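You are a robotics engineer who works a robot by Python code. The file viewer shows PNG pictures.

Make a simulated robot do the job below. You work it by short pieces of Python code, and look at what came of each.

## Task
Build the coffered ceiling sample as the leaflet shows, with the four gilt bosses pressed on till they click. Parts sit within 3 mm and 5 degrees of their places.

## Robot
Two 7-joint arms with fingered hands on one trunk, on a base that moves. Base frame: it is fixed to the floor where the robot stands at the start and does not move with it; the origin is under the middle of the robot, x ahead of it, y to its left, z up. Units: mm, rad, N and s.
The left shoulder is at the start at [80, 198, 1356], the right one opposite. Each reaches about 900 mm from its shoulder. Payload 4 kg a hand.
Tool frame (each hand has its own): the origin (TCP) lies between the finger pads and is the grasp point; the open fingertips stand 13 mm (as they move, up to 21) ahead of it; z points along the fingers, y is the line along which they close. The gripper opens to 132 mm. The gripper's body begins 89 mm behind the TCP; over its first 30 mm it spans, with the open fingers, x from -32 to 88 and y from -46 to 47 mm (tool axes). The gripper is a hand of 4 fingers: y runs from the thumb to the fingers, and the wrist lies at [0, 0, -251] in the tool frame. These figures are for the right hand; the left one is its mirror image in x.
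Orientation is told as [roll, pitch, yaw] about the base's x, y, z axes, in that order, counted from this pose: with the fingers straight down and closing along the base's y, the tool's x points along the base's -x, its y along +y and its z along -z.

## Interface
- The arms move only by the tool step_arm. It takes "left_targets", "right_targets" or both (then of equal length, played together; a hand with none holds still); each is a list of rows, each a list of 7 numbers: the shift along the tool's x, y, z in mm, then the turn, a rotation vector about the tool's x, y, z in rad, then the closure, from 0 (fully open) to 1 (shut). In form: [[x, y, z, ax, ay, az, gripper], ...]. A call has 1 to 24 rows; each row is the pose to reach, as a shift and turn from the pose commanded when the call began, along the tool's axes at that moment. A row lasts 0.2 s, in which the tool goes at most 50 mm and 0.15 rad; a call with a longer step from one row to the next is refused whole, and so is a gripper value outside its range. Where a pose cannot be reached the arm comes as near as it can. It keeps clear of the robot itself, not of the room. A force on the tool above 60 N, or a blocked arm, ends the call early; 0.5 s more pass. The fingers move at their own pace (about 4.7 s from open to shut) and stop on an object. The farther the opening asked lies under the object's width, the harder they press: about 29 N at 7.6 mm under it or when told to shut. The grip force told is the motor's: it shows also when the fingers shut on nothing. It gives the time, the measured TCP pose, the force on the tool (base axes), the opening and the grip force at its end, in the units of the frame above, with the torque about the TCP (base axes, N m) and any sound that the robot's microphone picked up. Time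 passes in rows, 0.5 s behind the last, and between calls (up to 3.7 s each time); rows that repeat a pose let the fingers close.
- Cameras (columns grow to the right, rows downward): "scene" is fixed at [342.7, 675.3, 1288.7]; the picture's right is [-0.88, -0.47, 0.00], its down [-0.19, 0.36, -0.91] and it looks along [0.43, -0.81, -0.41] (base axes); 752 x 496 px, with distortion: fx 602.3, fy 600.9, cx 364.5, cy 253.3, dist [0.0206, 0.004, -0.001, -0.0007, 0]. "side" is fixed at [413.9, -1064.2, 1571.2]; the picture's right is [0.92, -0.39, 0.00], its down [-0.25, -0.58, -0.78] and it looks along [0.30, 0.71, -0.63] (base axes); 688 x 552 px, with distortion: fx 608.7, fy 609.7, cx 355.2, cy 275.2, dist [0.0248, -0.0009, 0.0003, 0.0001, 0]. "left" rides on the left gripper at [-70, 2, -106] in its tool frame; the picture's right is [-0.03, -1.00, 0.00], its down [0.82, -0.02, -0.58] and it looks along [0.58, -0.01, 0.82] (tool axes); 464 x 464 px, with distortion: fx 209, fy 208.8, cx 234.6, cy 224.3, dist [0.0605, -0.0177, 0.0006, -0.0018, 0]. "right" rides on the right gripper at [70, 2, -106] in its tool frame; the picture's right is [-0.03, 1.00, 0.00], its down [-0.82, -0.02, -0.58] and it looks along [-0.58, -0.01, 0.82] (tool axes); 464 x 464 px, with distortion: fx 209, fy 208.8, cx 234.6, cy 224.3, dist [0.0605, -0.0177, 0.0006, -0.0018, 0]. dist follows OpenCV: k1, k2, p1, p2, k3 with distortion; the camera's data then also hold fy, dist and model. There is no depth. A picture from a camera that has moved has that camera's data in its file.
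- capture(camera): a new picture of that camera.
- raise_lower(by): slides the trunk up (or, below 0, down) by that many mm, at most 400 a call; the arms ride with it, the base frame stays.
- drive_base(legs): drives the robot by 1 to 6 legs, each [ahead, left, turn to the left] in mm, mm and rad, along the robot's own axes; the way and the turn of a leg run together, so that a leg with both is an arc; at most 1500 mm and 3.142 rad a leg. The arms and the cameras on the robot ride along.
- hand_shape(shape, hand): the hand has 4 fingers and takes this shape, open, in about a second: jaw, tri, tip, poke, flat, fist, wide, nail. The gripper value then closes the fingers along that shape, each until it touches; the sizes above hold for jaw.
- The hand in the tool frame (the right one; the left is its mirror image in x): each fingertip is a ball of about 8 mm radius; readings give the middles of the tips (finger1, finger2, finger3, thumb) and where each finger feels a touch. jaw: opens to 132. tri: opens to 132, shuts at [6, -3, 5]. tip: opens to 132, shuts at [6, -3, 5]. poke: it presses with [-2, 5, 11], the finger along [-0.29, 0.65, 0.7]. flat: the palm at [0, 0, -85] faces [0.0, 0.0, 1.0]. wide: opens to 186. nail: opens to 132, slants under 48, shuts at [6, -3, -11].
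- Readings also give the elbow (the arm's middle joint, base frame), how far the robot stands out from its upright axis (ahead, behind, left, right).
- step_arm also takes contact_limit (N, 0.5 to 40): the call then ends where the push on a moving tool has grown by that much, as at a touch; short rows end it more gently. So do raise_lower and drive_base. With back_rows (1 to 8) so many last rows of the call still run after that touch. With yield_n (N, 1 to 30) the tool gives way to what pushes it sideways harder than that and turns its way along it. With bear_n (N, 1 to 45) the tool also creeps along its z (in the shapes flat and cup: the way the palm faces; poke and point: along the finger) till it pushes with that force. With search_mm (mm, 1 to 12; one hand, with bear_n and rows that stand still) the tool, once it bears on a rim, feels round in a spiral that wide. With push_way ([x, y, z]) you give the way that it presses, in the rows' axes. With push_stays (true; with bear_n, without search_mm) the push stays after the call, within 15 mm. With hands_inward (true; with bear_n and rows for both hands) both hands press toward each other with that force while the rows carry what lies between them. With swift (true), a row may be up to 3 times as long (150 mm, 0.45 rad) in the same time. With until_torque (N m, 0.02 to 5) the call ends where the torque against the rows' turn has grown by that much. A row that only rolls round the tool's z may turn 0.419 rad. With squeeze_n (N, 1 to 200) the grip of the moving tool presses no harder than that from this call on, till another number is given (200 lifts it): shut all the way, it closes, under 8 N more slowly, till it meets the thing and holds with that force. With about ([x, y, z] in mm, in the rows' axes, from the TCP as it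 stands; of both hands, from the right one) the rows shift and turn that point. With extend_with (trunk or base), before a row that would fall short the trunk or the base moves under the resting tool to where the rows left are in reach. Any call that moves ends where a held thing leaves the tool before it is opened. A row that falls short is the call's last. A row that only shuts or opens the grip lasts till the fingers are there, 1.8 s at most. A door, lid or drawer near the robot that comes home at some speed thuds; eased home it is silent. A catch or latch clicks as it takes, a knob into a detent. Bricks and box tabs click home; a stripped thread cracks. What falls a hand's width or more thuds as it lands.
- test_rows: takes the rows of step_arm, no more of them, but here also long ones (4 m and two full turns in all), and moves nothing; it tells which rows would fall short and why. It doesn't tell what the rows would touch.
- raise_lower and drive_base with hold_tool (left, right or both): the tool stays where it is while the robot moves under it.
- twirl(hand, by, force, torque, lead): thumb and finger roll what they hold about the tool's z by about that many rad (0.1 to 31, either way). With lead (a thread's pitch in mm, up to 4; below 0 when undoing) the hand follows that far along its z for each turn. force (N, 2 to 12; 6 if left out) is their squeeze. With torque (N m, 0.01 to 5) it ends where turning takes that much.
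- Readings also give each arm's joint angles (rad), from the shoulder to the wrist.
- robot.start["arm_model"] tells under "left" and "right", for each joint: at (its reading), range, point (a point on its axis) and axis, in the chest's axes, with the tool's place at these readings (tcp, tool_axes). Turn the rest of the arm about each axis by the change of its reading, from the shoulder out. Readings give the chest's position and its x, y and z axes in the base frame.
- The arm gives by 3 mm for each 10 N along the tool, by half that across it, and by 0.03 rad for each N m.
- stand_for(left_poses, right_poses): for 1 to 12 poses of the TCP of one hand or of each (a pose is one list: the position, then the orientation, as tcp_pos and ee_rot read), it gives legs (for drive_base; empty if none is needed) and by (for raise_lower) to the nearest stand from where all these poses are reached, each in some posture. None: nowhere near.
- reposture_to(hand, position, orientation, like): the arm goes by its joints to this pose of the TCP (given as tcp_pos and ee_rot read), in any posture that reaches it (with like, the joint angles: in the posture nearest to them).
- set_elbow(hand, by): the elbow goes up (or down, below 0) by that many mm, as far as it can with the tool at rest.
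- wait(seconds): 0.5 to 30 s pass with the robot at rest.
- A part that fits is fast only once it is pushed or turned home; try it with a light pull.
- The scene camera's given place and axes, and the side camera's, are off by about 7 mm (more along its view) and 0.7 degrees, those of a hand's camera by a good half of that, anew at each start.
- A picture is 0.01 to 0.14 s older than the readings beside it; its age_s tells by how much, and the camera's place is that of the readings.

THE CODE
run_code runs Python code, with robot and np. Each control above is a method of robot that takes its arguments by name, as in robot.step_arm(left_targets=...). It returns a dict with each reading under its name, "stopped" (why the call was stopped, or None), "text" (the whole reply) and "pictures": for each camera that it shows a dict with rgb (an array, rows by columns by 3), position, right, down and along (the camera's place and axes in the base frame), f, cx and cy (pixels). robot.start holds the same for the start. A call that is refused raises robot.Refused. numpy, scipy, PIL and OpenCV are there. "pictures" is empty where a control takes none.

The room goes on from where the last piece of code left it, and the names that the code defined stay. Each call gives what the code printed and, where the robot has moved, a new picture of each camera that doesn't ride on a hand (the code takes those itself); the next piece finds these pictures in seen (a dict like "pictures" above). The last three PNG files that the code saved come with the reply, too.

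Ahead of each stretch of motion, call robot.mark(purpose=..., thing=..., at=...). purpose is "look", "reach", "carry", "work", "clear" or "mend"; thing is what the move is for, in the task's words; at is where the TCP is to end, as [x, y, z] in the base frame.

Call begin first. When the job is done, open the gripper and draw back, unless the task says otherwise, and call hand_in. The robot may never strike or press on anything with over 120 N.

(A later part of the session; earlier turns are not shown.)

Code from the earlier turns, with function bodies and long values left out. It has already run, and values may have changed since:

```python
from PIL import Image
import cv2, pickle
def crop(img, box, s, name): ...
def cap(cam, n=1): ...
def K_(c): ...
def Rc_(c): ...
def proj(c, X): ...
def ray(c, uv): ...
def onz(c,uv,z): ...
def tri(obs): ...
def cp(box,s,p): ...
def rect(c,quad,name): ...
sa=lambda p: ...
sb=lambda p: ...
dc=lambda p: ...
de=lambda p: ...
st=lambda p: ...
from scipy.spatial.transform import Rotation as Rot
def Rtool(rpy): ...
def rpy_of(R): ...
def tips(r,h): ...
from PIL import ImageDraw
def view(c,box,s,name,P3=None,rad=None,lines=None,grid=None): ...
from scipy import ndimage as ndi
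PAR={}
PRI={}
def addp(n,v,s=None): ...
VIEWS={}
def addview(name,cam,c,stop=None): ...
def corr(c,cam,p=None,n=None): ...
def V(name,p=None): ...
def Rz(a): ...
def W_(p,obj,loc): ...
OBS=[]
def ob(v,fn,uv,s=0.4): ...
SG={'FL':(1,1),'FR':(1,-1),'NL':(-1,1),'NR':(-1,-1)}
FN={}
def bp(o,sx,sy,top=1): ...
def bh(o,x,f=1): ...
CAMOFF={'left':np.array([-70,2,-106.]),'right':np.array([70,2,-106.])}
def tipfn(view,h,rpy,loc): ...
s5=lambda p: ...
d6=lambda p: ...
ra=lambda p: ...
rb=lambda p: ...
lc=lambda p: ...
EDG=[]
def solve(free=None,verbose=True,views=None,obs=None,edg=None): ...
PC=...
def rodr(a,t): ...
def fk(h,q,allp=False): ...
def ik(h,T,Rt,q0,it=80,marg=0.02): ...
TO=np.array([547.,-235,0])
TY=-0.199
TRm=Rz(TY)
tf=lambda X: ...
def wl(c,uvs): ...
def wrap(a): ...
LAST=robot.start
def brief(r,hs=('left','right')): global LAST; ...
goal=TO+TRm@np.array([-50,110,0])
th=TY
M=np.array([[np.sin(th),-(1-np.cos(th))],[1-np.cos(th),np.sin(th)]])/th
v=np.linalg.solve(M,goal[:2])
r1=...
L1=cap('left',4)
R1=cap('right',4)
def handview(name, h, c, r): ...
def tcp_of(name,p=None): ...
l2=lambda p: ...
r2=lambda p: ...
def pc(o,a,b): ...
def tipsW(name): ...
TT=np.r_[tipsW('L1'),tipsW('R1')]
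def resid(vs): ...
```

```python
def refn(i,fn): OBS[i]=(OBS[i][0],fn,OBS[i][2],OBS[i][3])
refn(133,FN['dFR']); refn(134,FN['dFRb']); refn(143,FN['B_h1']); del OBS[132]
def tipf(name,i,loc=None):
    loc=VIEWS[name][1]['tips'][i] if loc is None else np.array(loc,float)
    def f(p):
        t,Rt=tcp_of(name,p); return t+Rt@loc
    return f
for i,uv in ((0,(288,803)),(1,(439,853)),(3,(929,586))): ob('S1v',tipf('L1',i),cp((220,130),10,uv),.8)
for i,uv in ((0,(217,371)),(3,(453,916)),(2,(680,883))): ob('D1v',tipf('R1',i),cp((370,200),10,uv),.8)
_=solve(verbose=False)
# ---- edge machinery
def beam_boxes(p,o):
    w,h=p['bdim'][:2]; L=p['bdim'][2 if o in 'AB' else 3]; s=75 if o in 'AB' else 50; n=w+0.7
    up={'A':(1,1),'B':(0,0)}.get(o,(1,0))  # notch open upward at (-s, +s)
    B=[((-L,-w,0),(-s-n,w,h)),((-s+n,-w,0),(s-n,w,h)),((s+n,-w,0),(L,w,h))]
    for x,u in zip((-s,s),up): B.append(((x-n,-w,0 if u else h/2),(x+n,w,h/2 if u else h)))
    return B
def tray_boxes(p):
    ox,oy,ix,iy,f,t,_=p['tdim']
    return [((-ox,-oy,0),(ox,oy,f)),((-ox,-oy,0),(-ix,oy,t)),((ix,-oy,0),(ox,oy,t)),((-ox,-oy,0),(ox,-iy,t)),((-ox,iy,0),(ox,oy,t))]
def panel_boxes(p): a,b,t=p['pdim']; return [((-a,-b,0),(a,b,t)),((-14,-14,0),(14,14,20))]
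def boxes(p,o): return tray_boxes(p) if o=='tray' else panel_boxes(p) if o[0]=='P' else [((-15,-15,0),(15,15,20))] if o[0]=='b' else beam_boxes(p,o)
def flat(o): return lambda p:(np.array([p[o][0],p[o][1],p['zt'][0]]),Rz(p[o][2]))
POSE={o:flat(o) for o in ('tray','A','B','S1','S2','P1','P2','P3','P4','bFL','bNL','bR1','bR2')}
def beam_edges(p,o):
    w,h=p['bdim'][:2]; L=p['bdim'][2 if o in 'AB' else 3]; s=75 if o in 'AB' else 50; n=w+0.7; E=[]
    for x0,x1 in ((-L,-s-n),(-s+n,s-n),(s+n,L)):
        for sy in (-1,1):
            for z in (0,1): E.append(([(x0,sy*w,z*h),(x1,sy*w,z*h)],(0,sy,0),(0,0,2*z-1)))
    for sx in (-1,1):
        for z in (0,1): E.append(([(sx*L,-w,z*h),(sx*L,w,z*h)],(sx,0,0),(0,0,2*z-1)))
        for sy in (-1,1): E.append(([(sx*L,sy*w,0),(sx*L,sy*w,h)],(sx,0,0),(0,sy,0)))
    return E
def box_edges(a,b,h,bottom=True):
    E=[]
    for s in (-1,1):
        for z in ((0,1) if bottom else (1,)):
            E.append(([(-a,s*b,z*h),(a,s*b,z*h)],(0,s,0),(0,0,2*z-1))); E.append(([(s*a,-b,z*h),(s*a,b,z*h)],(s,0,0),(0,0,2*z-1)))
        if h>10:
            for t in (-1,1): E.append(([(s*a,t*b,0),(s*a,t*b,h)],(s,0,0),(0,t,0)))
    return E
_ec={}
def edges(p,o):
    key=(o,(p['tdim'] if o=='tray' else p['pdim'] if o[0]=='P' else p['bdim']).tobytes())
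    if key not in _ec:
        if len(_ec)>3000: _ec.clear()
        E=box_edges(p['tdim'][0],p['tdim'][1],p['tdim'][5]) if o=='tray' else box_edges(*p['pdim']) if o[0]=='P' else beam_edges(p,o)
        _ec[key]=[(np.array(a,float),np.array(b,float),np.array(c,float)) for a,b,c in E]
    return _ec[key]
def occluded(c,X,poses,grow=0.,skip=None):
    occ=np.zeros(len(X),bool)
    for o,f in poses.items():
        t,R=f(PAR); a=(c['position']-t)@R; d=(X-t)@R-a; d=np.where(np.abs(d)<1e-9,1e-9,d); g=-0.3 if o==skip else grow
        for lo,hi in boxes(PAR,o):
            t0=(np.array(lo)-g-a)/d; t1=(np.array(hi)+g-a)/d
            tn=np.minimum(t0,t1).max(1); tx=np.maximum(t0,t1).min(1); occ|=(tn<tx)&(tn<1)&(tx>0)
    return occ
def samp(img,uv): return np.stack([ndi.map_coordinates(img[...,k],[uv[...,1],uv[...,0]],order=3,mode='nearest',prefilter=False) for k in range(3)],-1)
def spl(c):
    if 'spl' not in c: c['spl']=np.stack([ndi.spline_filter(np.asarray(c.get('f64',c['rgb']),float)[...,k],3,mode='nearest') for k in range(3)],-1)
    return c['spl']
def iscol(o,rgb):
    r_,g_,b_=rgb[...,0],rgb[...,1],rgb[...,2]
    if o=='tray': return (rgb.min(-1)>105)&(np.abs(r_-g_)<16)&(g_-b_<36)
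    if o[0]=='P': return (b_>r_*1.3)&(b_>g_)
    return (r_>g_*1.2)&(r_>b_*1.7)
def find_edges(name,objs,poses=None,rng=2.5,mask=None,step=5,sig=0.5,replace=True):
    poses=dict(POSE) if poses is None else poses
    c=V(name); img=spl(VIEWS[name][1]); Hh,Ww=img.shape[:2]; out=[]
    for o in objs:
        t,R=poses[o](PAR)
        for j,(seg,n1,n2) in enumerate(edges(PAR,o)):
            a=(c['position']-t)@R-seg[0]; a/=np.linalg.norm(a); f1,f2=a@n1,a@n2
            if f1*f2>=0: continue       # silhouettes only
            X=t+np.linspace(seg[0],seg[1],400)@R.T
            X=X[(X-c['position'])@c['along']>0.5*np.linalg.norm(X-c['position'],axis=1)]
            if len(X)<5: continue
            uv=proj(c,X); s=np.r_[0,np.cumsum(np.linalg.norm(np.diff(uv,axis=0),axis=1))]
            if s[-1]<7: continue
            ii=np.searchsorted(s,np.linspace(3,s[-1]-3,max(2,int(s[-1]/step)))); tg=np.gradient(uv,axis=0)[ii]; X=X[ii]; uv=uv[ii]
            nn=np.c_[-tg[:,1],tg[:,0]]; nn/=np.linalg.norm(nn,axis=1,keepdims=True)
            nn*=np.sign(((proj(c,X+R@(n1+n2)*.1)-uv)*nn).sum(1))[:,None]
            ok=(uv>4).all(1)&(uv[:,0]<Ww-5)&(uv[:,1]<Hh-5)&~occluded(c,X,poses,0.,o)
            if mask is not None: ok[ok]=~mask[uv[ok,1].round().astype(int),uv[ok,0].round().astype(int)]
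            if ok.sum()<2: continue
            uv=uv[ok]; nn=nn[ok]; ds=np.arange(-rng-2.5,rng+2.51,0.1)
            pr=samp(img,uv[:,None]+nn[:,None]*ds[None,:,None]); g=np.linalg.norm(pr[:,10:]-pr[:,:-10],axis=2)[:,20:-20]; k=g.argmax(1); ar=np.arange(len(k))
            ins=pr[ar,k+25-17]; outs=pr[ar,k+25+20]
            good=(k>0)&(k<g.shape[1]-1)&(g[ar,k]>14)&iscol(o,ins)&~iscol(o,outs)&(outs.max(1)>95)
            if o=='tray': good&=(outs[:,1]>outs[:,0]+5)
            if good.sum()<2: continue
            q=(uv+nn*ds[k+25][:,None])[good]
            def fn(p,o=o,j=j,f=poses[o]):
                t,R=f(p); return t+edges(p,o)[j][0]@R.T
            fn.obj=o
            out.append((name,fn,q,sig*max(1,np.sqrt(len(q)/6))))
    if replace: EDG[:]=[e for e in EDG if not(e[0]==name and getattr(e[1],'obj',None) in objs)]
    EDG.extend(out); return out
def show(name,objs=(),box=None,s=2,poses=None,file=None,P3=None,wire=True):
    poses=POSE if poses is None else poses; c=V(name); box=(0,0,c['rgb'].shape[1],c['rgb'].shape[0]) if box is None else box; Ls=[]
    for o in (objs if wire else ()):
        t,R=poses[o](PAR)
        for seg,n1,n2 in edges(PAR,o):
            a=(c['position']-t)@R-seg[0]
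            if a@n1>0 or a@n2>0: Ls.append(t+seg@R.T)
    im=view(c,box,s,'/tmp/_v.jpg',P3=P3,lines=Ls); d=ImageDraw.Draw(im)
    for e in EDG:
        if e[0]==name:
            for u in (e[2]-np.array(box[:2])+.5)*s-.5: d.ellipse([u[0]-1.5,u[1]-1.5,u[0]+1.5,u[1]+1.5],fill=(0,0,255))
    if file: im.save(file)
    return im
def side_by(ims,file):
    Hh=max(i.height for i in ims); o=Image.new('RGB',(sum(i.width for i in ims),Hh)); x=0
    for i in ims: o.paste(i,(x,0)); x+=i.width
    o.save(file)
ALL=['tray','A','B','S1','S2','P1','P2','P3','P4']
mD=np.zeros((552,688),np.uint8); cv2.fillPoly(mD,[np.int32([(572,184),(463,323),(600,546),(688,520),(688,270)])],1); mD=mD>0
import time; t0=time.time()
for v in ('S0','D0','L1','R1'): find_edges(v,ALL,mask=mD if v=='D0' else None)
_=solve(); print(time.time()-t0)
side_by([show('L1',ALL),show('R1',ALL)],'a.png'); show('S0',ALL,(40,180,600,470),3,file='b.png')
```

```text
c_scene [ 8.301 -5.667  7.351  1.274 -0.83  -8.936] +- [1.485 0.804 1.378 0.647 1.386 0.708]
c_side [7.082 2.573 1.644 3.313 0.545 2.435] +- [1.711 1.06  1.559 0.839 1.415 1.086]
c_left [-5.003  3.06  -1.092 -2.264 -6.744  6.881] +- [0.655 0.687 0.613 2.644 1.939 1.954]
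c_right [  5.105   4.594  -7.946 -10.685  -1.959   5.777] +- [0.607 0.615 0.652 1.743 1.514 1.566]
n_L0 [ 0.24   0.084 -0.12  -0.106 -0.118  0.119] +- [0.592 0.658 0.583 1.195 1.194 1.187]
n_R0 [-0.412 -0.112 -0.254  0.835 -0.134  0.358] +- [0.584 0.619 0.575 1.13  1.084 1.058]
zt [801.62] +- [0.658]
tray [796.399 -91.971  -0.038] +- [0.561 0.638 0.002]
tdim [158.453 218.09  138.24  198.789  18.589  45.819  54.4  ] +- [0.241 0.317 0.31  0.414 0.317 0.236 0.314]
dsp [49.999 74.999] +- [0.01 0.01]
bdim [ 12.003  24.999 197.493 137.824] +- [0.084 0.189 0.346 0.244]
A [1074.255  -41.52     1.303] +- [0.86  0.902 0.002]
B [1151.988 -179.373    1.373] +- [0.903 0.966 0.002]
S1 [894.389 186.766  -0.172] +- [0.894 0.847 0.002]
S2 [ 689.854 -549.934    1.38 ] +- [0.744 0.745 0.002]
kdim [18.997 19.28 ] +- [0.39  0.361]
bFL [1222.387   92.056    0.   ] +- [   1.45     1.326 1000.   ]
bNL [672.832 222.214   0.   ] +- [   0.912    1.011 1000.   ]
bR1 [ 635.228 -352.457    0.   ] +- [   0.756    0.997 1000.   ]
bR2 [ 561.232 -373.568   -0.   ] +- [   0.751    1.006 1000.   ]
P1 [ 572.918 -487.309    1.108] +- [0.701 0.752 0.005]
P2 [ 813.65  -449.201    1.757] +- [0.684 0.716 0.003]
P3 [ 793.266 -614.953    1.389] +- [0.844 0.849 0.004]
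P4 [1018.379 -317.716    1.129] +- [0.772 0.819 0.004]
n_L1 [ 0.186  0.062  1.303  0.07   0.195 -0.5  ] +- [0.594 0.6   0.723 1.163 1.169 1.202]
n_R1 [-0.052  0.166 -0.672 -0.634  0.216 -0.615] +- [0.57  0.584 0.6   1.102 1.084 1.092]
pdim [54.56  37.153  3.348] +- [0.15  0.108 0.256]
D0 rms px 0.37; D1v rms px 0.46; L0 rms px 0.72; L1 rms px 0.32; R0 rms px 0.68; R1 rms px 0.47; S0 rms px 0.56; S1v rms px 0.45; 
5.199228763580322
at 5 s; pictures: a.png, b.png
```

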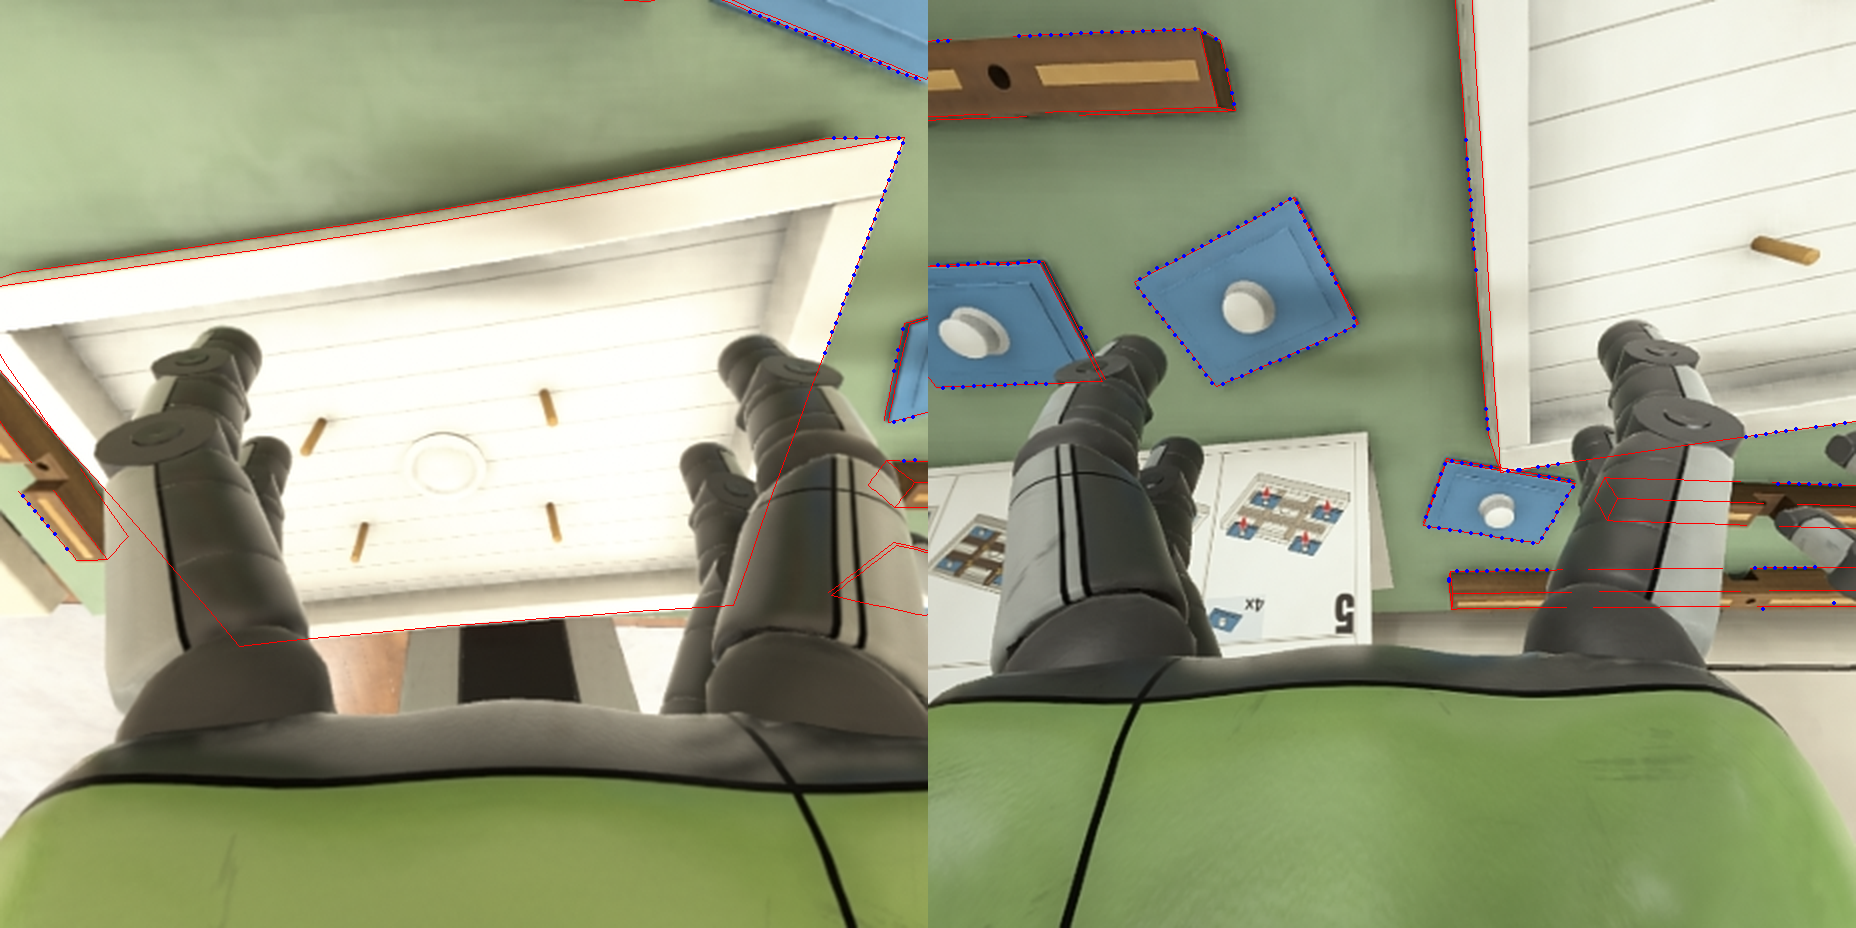

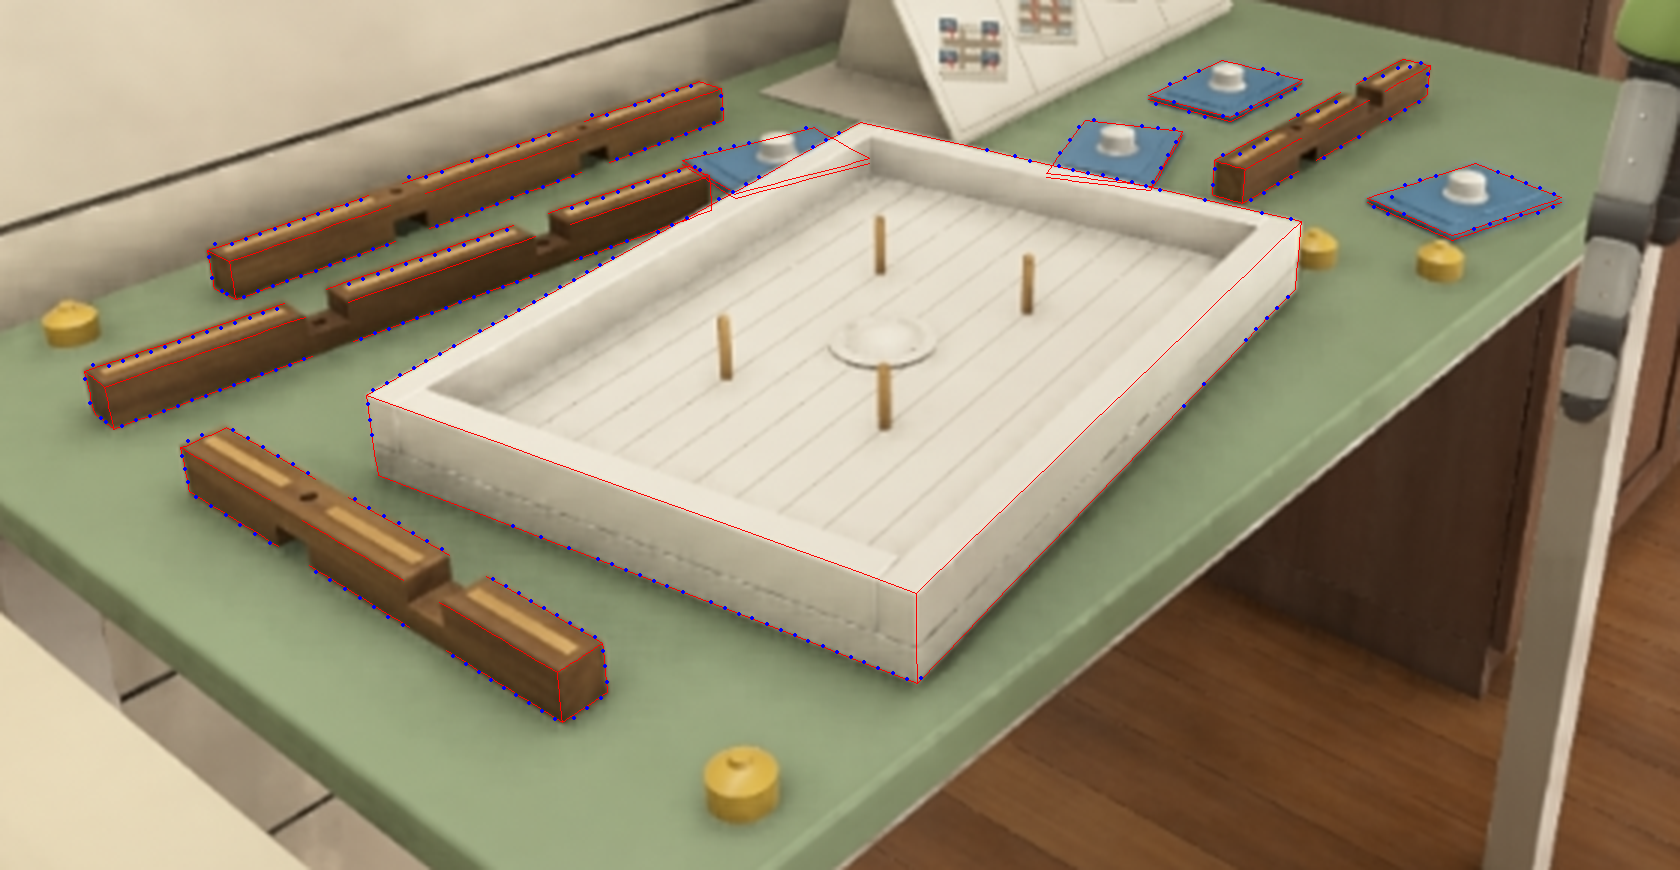

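```python
CMD={}; GRIP={'left':0.,'right':0.}
CMD['left']=np.r_[tcp_of('L1')[0],0,0.001,-0.198]; CMD['right']=np.r_[tcp_of('R1')[0],0,0.001,-0.199]
G=lambda w:float(np.clip(1-w/132,0,1))
def P6(p,yaw,roll=0.,pitch=0.): return np.r_[np.array(p,float),roll,pitch,yaw]
def plan(start,wps,n=None,rad=35,vmax=44,wmax=0.14,nmin=2):
    Pp=[np.array(start,float)]+[np.array(w,float) for w in wps]; D=[Pp[0]]
    for i in range(1,len(Pp)-1):
        a,b,c=Pp[i-1],Pp[i],Pp[i+1]; la=np.linalg.norm((b-a)[:3]); lb=np.linalg.norm((c-b)[:3]); rr=rad[i-1] if isinstance(rad,(list,tuple)) else rad
        p0=b+(a-b)*min(rr/max(la,1e-6),.5); p2=b+(c-b)*min(rr/max(lb,1e-6),.5)
        D+=[(1-t)**2*p0+2*t*(1-t)*b+t*t*p2 for t in np.linspace(0,1,15)]
    D=np.array(D+[Pp[-1]]); d=np.diff(D,axis=0)
    s=np.r_[0,np.cumsum(np.maximum(np.linalg.norm(d[:,:3],axis=1)/vmax,np.linalg.norm(d[:,3:],axis=1)/wmax)+1e-9)]
    def prof(n): k=np.arange(n); return np.minimum(1,np.minimum((k+1)/2.5,(n-k)/3.))
    m=nmin
    while prof(m).sum()/prof(m).max()<s[-1]: m+=1
    n=m if n is None else max(n,m)
    u=np.cumsum(prof(n)); u=u/u[-1]*s[-1]
    return np.stack([np.interp(u,s,D[:,k]) for k in range(6)],1)
def rows_of(start,poses,g):
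    Rs=Rtool(start[3:]); g=np.broadcast_to(g,(len(poses),))
    return [[*map(float,(q[:3]-start[:3])@Rs),*map(float,Rot.from_matrix(Rs.T@Rtool(q[3:])).as_rotvec()),float(gi)] for q,gi in zip(poses,g)]
def meas(r,h):
    m=np.r_[r[h+'_tcp_pos'],r[h+'_ee_rot']]; m[5]=CMD[h][5]+wrap(m[5]-CMD[h][5]); return m
def run(paths,quiet=False,**kw):
    # paths: {hand:(poses,g)}
    n=len(next(iter(paths.values()))[0]); chunks=np.array_split(np.arange(n),int(np.ceil(n/24)))
    for ch in chunks:
        a={h+'_targets':rows_of(CMD[h],np.array(ps)[ch],np.broadcast_to(g,(n,))[ch]) for h,(ps,g) in paths.items()}
        r=robot.step_arm(**a,**kw)
        for h,(ps,g) in paths.items():
            CMD[h]=np.array(ps[ch[-1]],float); GRIP[h]=float(np.broadcast_to(g,(n,))[ch[-1]])
            e=meas(r,h)-CMD[h]; print('  meas-cmd',h,e[:3].round(1),e[3:].round(4))
            if r['stopped'] or 'bear_n' in kw or 'yield_n' in kw: CMD[h]=meas(r,h)
        brief(r,list(paths))
        if r['stopped']: break
    return r
def go(h,wps,g=None,n=None,rad=35,vmax=44,hold=0,**kw):
    ps=plan(CMD[h],wps,n,rad,vmax,nmin=1 if n==1 else 2)
    if hold: ps=np.r_[ps,[ps[-1]]*hold]
    return run({h:(ps,GRIP[h] if g is None else g)},**kw)
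def test(h,wps,**k):
    ps=plan(CMD[h],wps,**k)
    if len(ps)>24: ps=ps[np.linspace(0,len(ps)-1,24).round().astype(int)]
    t=robot.test_rows(**{h+'_targets':rows_of(CMD[h],ps,GRIP[h])}); print(h,len(ps),t['text']); return t
zt=PAR['zt'][0]; A=PAR['A']
tA=W_(PAR,'tray',[50,0,0]); yT=PAR['tray'][2]
t=test('left',[P6([A[0],A[1],900],A[2]),P6([A[0],A[1],822],A[2]),P6([A[0],A[1],900],A[2]),P6([tA[0],tA[1],900],yT+np.pi/2),P6([tA[0],tA[1],840],yT+np.pi/2)],rad=1)
print({k:v for k,v in t.items() if k!='text'})
B=PAR['B']; test('left',[P6([B[0],B[1],900],B[2]),P6([B[0],B[1],820],B[2])])
```

```text
left 23 every row is in reach
left fingertips at the last pose, as now bent (base frame): [[773.0, -72.0, 835.0], [772.0, -108.0, 835.0], [920.0, -114.0, 835.0], [921.0, -78.0, 835.0]]
{'stopped': None, 'every row is in reach': '', 'left fingertips at the last pose, as now bent (base frame)': [[773.0, -72.0, 835.0], [772.0, -108.0, 835.0], [920.0, -114.0, 835.0], [921.0, -78.0, 835.0]], 'pictures': {}}
left 15 every row is in reach
left fingertips at the last pose, as now bent (base frame): [[1083.0, -146.0, 815.0], [1076.0, -181.0, 815.0], [1221.0, -210.0, 815.0], [1228.0, -175.0, 815.0]]
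at 5 s; pictures: scene, side
```

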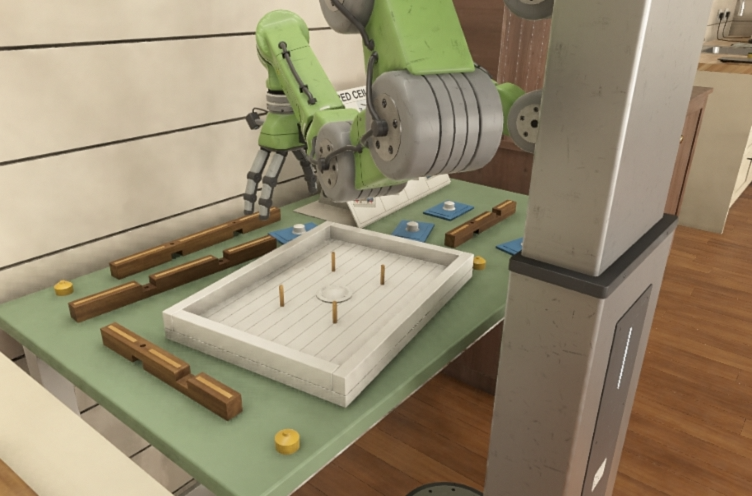

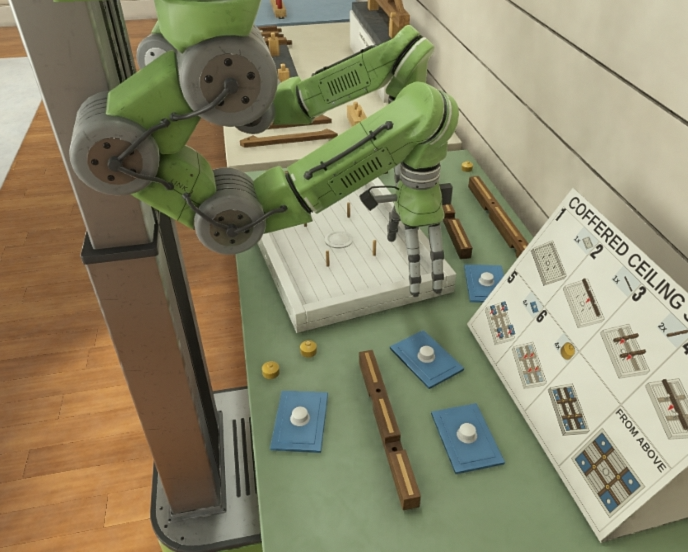

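```python
robot.mark(purpose='reach',thing='long beam with the notches up',at=[float(A[0]),float(A[1]),822])
r=go('left',[P6([A[0]-12,A[1]-8,905],A[2]-0.05),P6([A[0],A[1],862],A[2])],g=G(44),n=15)
def snap(name,h,r,n=3): return handview(name,h,cap(h,n),r)
snap('L2','left',r); print(r['left_fingertips'],r['left_joint angles'],r['chest position'])
show('L2',ALL,s=3,file='a.png')
```

```text
meas-cmd left [ 0.7  1.4 -0.6] [-0.002  0.     0.001]
t 9.5 stopped: None
  left [1075.0, -40.1, 861.4] [-0.002, 0.0, 1.304] F [0.2, -1.3, 0.3] T [0.0, -0.02, -0.01] w 43.5 gf 0.0
   left joints allow a turn about the tool's z of [2.269, -4.189]
L2 cam-tcp diff (tool axes) [ 1.12  1.79 -0.71]
[[-17.8, 30.4, 5.4], [18.1, 30.4, 4.6], [18.0, -30.8, 4.7], [-17.8, -30.2, 4.8]] [-0.03, -0.052, 0.932, 1.019, 2.21, 2.429, -0.969] [525.1, -117.4, 1294.7]
at 10 s; pictures: scene, side, a.png
```

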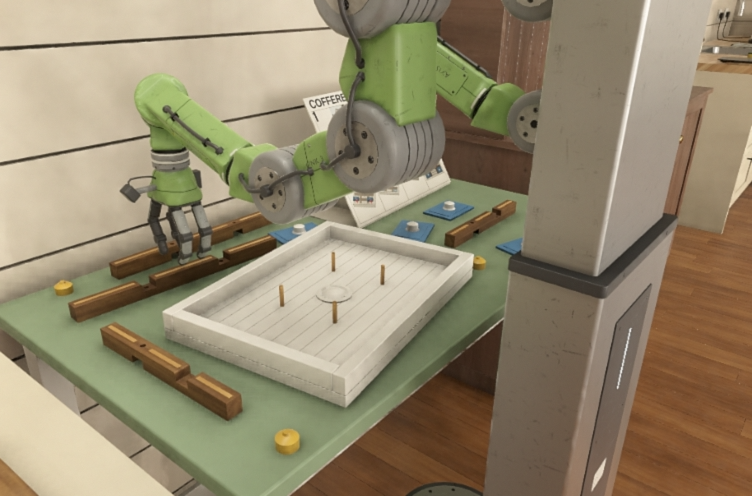

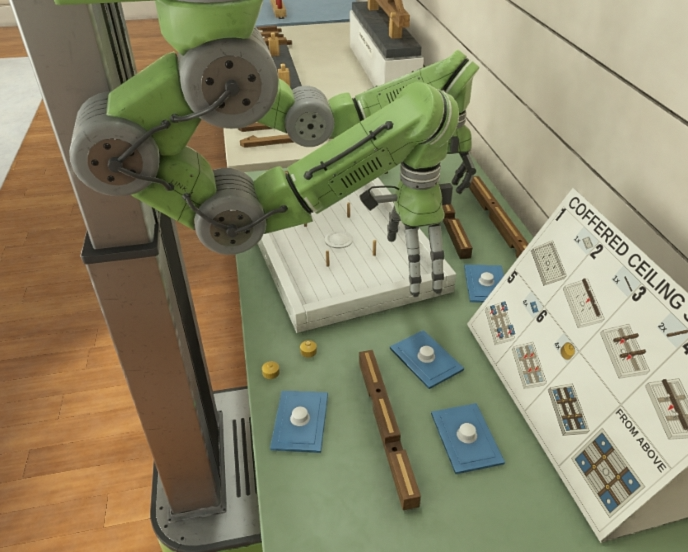

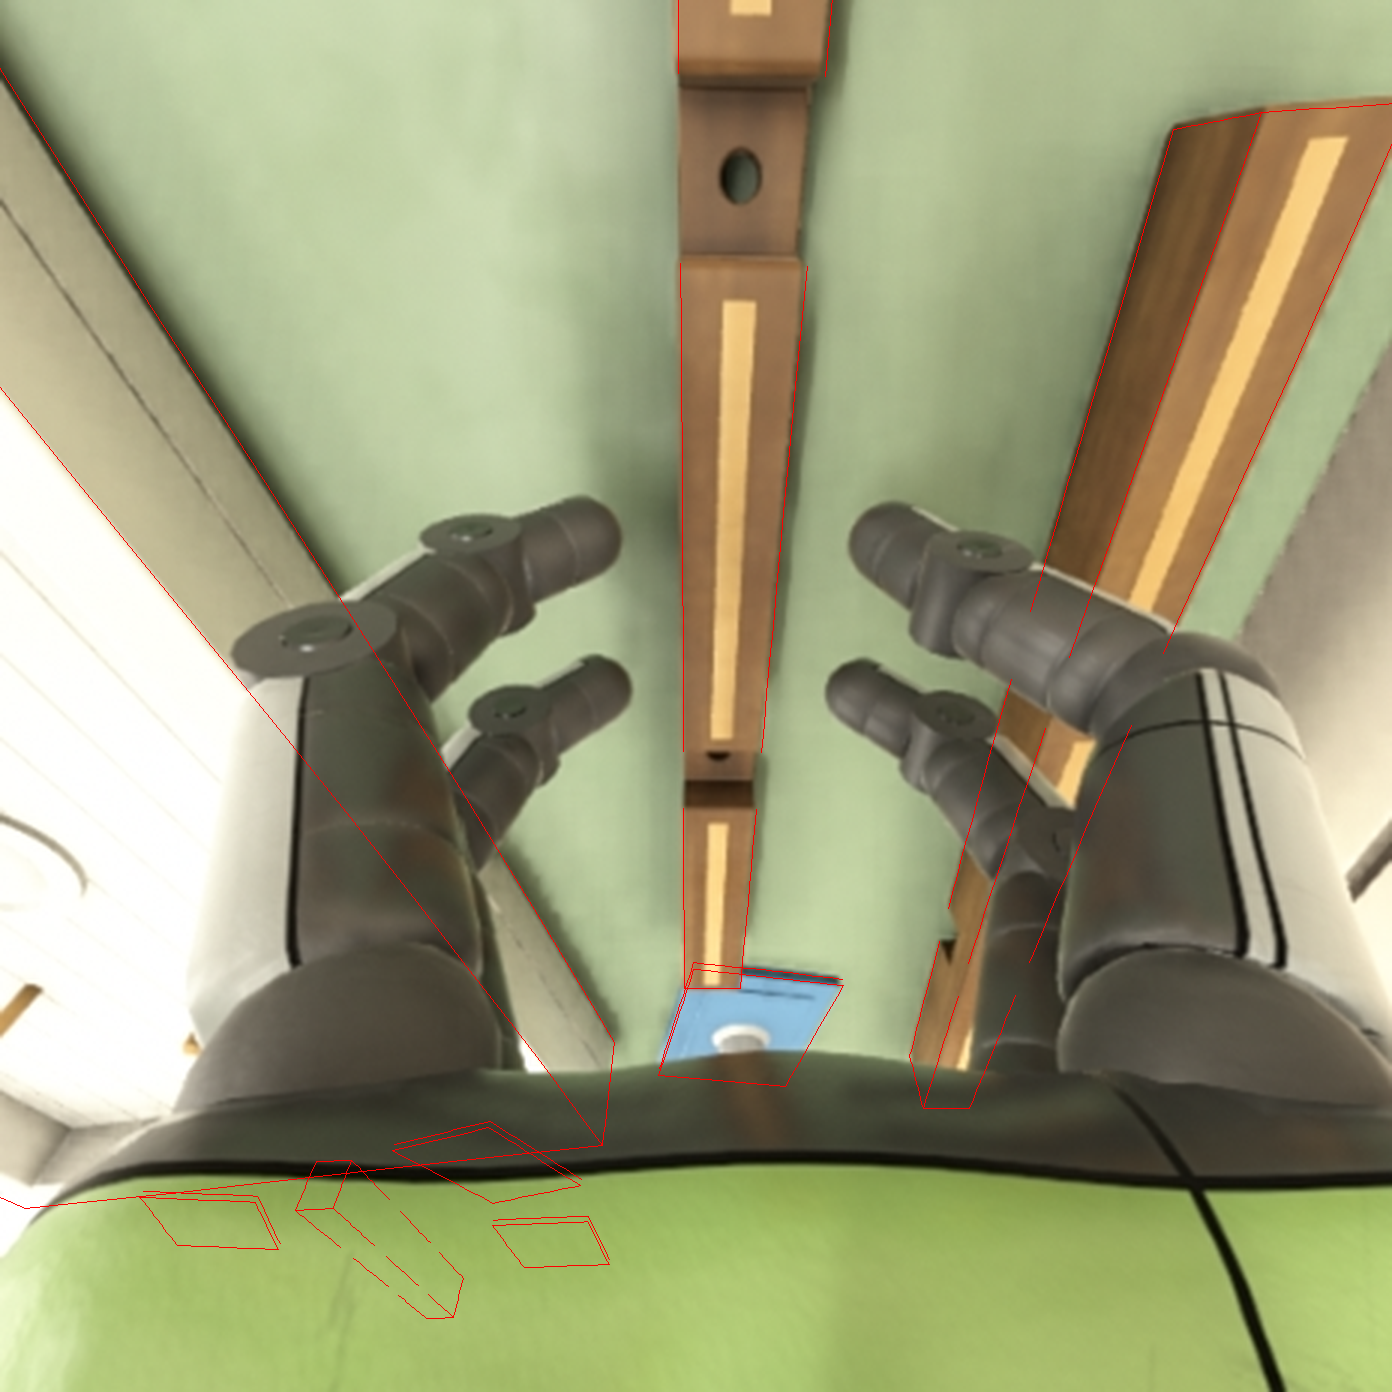

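```python
l3=lambda p:cp((0,0),3,p)
for i,uv in ((0,(582,538)),(1,(597,689)),(2,(860,692)),(3,(890,545))): ob('L2',tipf('L2',i),l3(uv),1.0)
ob('L2',bh('A',75,.5),l3((741,175)),.6)
def palm_mask():
    m=np.zeros((464,464),bool); m[345:]=True; return m
find_edges('L2',['A','B','P4'],mask=palm_mask()); _=solve(verbose=False)
A=PAR['A']; print(A,PAR['zt'],PAR['c_left'],tcp_of('L2')[0],PAR['bdim'])
CMD['left'][:3]=(CMD['left'][:3]+2*tcp_of('L2')[0])/3; CMD['left'][3:]=[-0.001,0,1.3035]
ps=plan(CMD['left'],[P6([A[0],A[1],822],A[2])],n=4); ps=np.r_[ps,[ps[-1]]*2]
r=run({'left':(ps,[G(44),G(40),G(36),G(34),1,1])},squeeze_n=22)
print(r['left_fingertips'])
snap('L3','left',r); show('L3',['A','B'],s=3,file='a.png')
```

```text
[1073.835  -41.45     1.304] [802.055] [-4.758  3.293 -1.274 -0.005 -0.007  0.006] [1073.965  -40.541  861.194] [ 11.97   25.497 197.468 137.741]
  meas-cmd left [ 1.   1.4 -1. ] [ 0.002 -0.003 -0.001]
t 12.0 stopped: None
  left [1074.8, -40.1, 821.0] [0.002, -0.003, 1.303] F [0.1, -1.8, -0.3] T [0.04, 0.0, -0.02] w 20.4 gf 22.0
   left_mean force [0.18, 0.15, -0.01]
   left_touch [[-17.7, 11.6, 4.8], [17.6, 12.1, 4.4], [18.7, -11.9, 4.9], [-18.0, -12.4, 3.9]]
   right_mean force [-0.98, -0.22, 0.22]
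   left joints allow a turn about the tool's z of [2.269, -4.014]
[[-17.8, 17.3, 5.2], [17.2, 16.6, 5.4], [17.5, -16.5, 5.1], [-18.0, -16.8, 3.7]]
L3 cam-tcp diff (tool axes) [0.76 1.36 0.11]
at 12 s; pictures: scene, side, a.png
```

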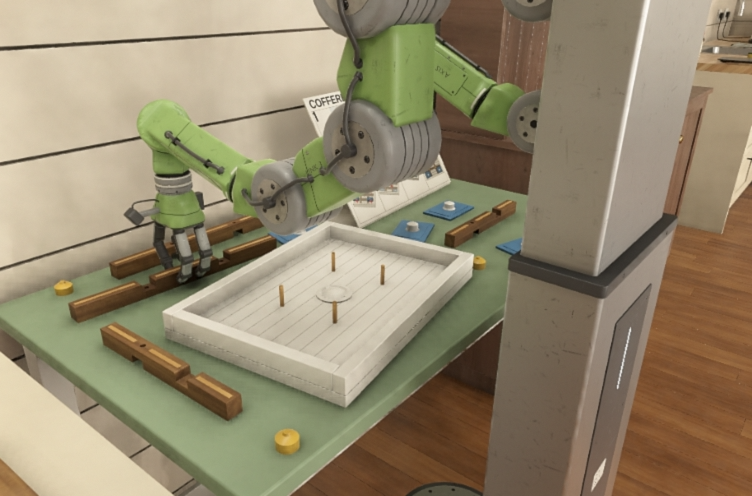

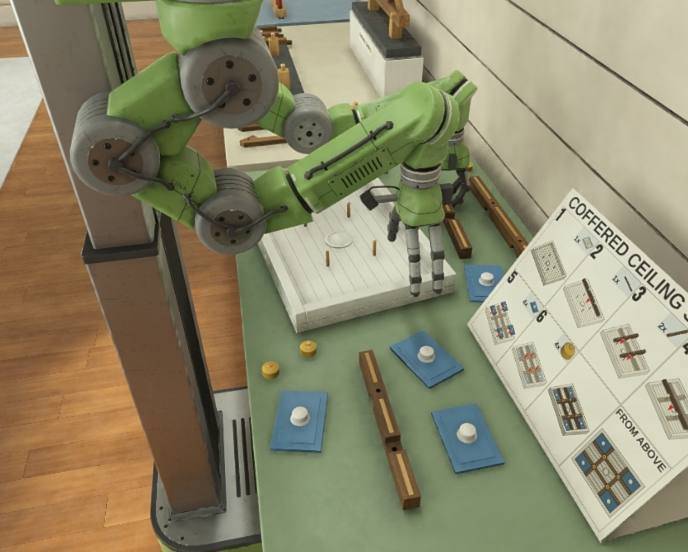

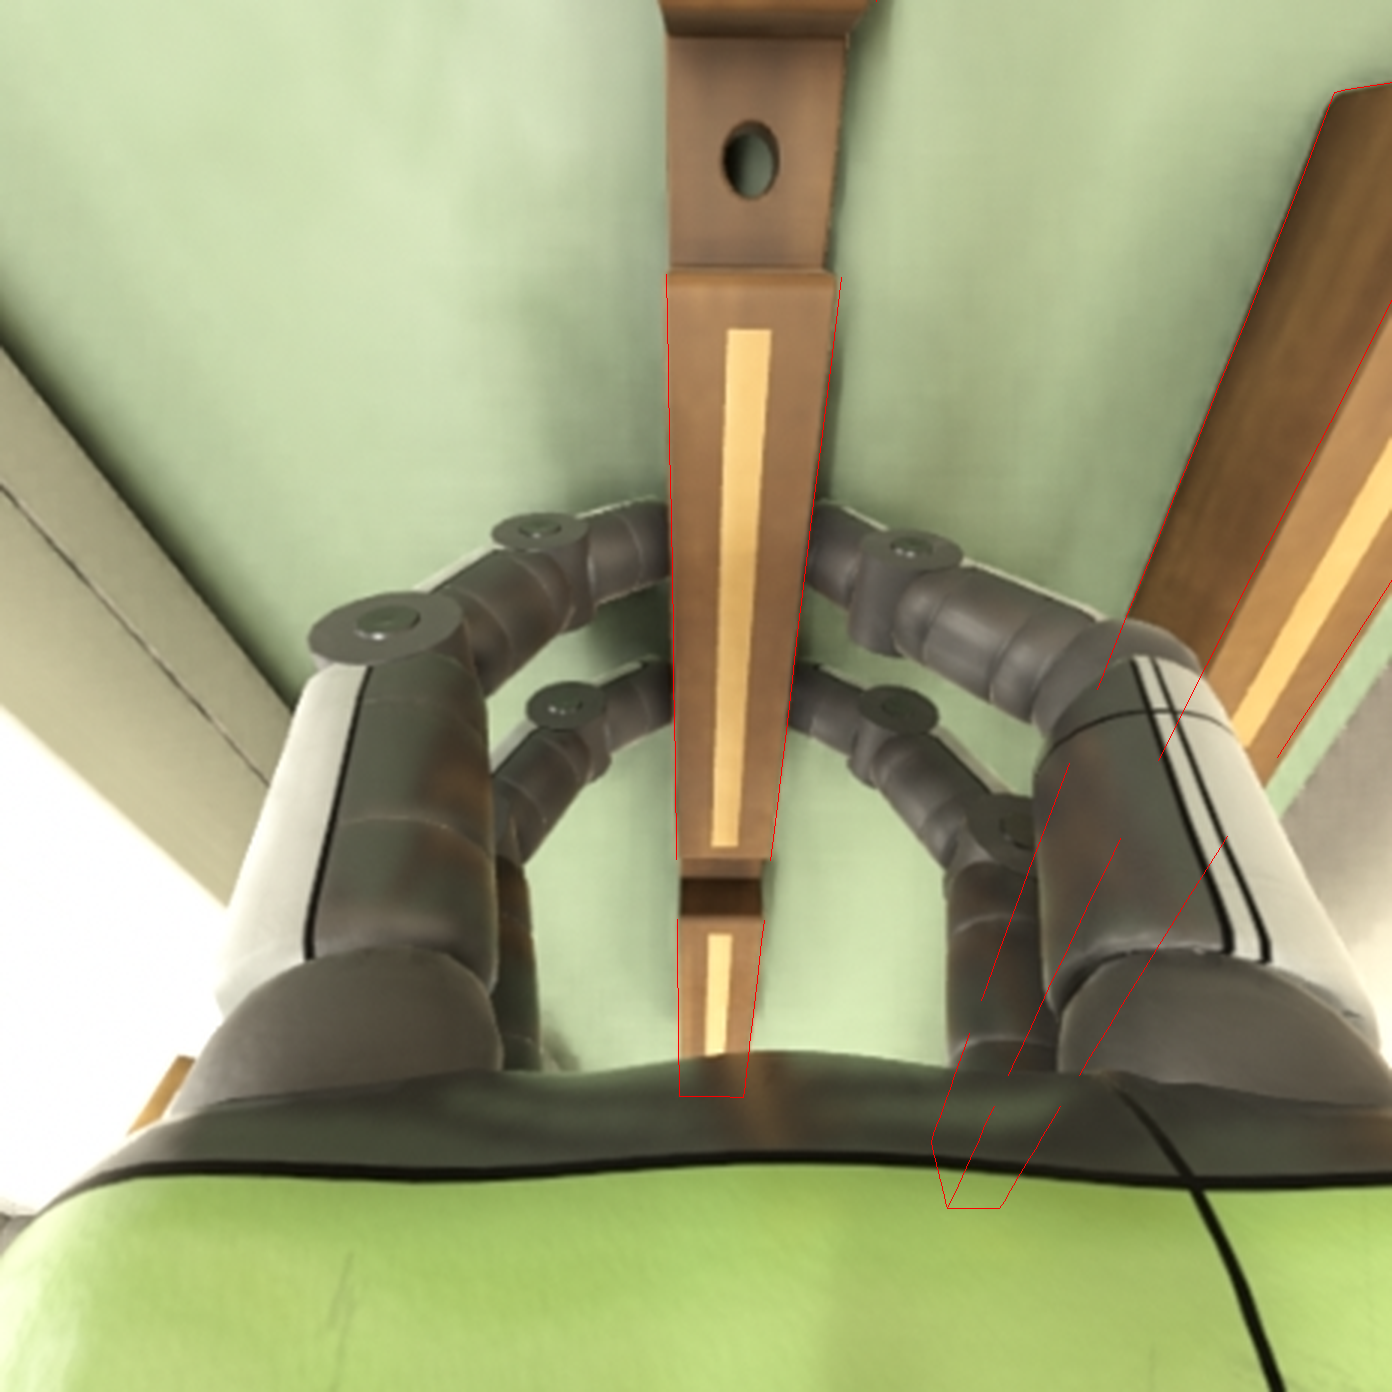

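```python
tA=W_(PAR,'tray',[50,0,0]); yT=PAR['tray'][2]
robot.mark(purpose='carry',thing='long beam with the notches up',at=[float(tA[0]),float(tA[1]),840])
r=go('left',[P6([A[0],A[1],897],A[2]),P6([tA[0],tA[1],897],yT+np.pi/2),P6([tA[0],tA[1],882],yT+np.pi/2)],rad=[35,30],vmax=40)
snap('L4','left',r); snap('R4','right',r); addview('S4','scene',cap('scene',5)); addview('D4','side',cap('side',5))
def held(o,name):
    def f(p):
        t,Rt=tcp_of(name,p); q=p['g_'+o]; return t+Rt@q[:3], Rt@Rot.from_rotvec(q[3:]).as_matrix()@GR[o]
    return f
GR={}
def take(o,name,sig=(1.5,1.5,1.5,.03,.02,.02)):
    t,Rt=tcp_of(name); to,Ro=POSE[o](PAR); GR[o]=Rt.T@Ro; addp('g_'+o,np.r_[(to-t)@Rt,0,0,0],np.array(sig))
take('A','L3'); print(PAR['g_A'])
PS4=dict(POSE); PS4['A']=held('A','L4')
show('L4',['A','tray'],s=3,poses=PS4,file='a.png',P3=[FN['d'+k](PAR) for k in SG])
show('S4',['A','tray'],(150,190,420,380),s=5,poses=PS4,file='b.png',P3=[FN['d'+k](PAR) for k in SG])
show('R4',['A','tray'],s=3,poses=PS4,file='c.png',P3=[FN['d'+k](PAR) for k in SG])
```

```text
meas-cmd left [-0.7 -1.1  1. ] [0.001 0.    0.001]
t 14.5 stopped: None
  left [845.3, -94.8, 883.0] [0.001, 0.0, 1.534] F [-0.3, -0.6, -1.9] T [0.04, 0.01, -0.01] w 20.4 gf 21.8
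   left_touch [[-17.7, 12.3, 5.4], [17.7, 11.8, 5.3], [18.1, -12.4, 4.8], [-17.5, -12.5, 3.3]]
   left joints allow a turn about the tool's z of [2.618, -3.665]
L4 cam-tcp diff (tool axes) [ 0.04  0.38 -1.1 ]
R4 cam-tcp diff (tool axes) [-0.74 -0.54 -0.23]
[ 1.235 -0.145 18.884  0.     0.     0.   ]
at 14 s; pictures: scene, side, a.png, b.png, c.png
```

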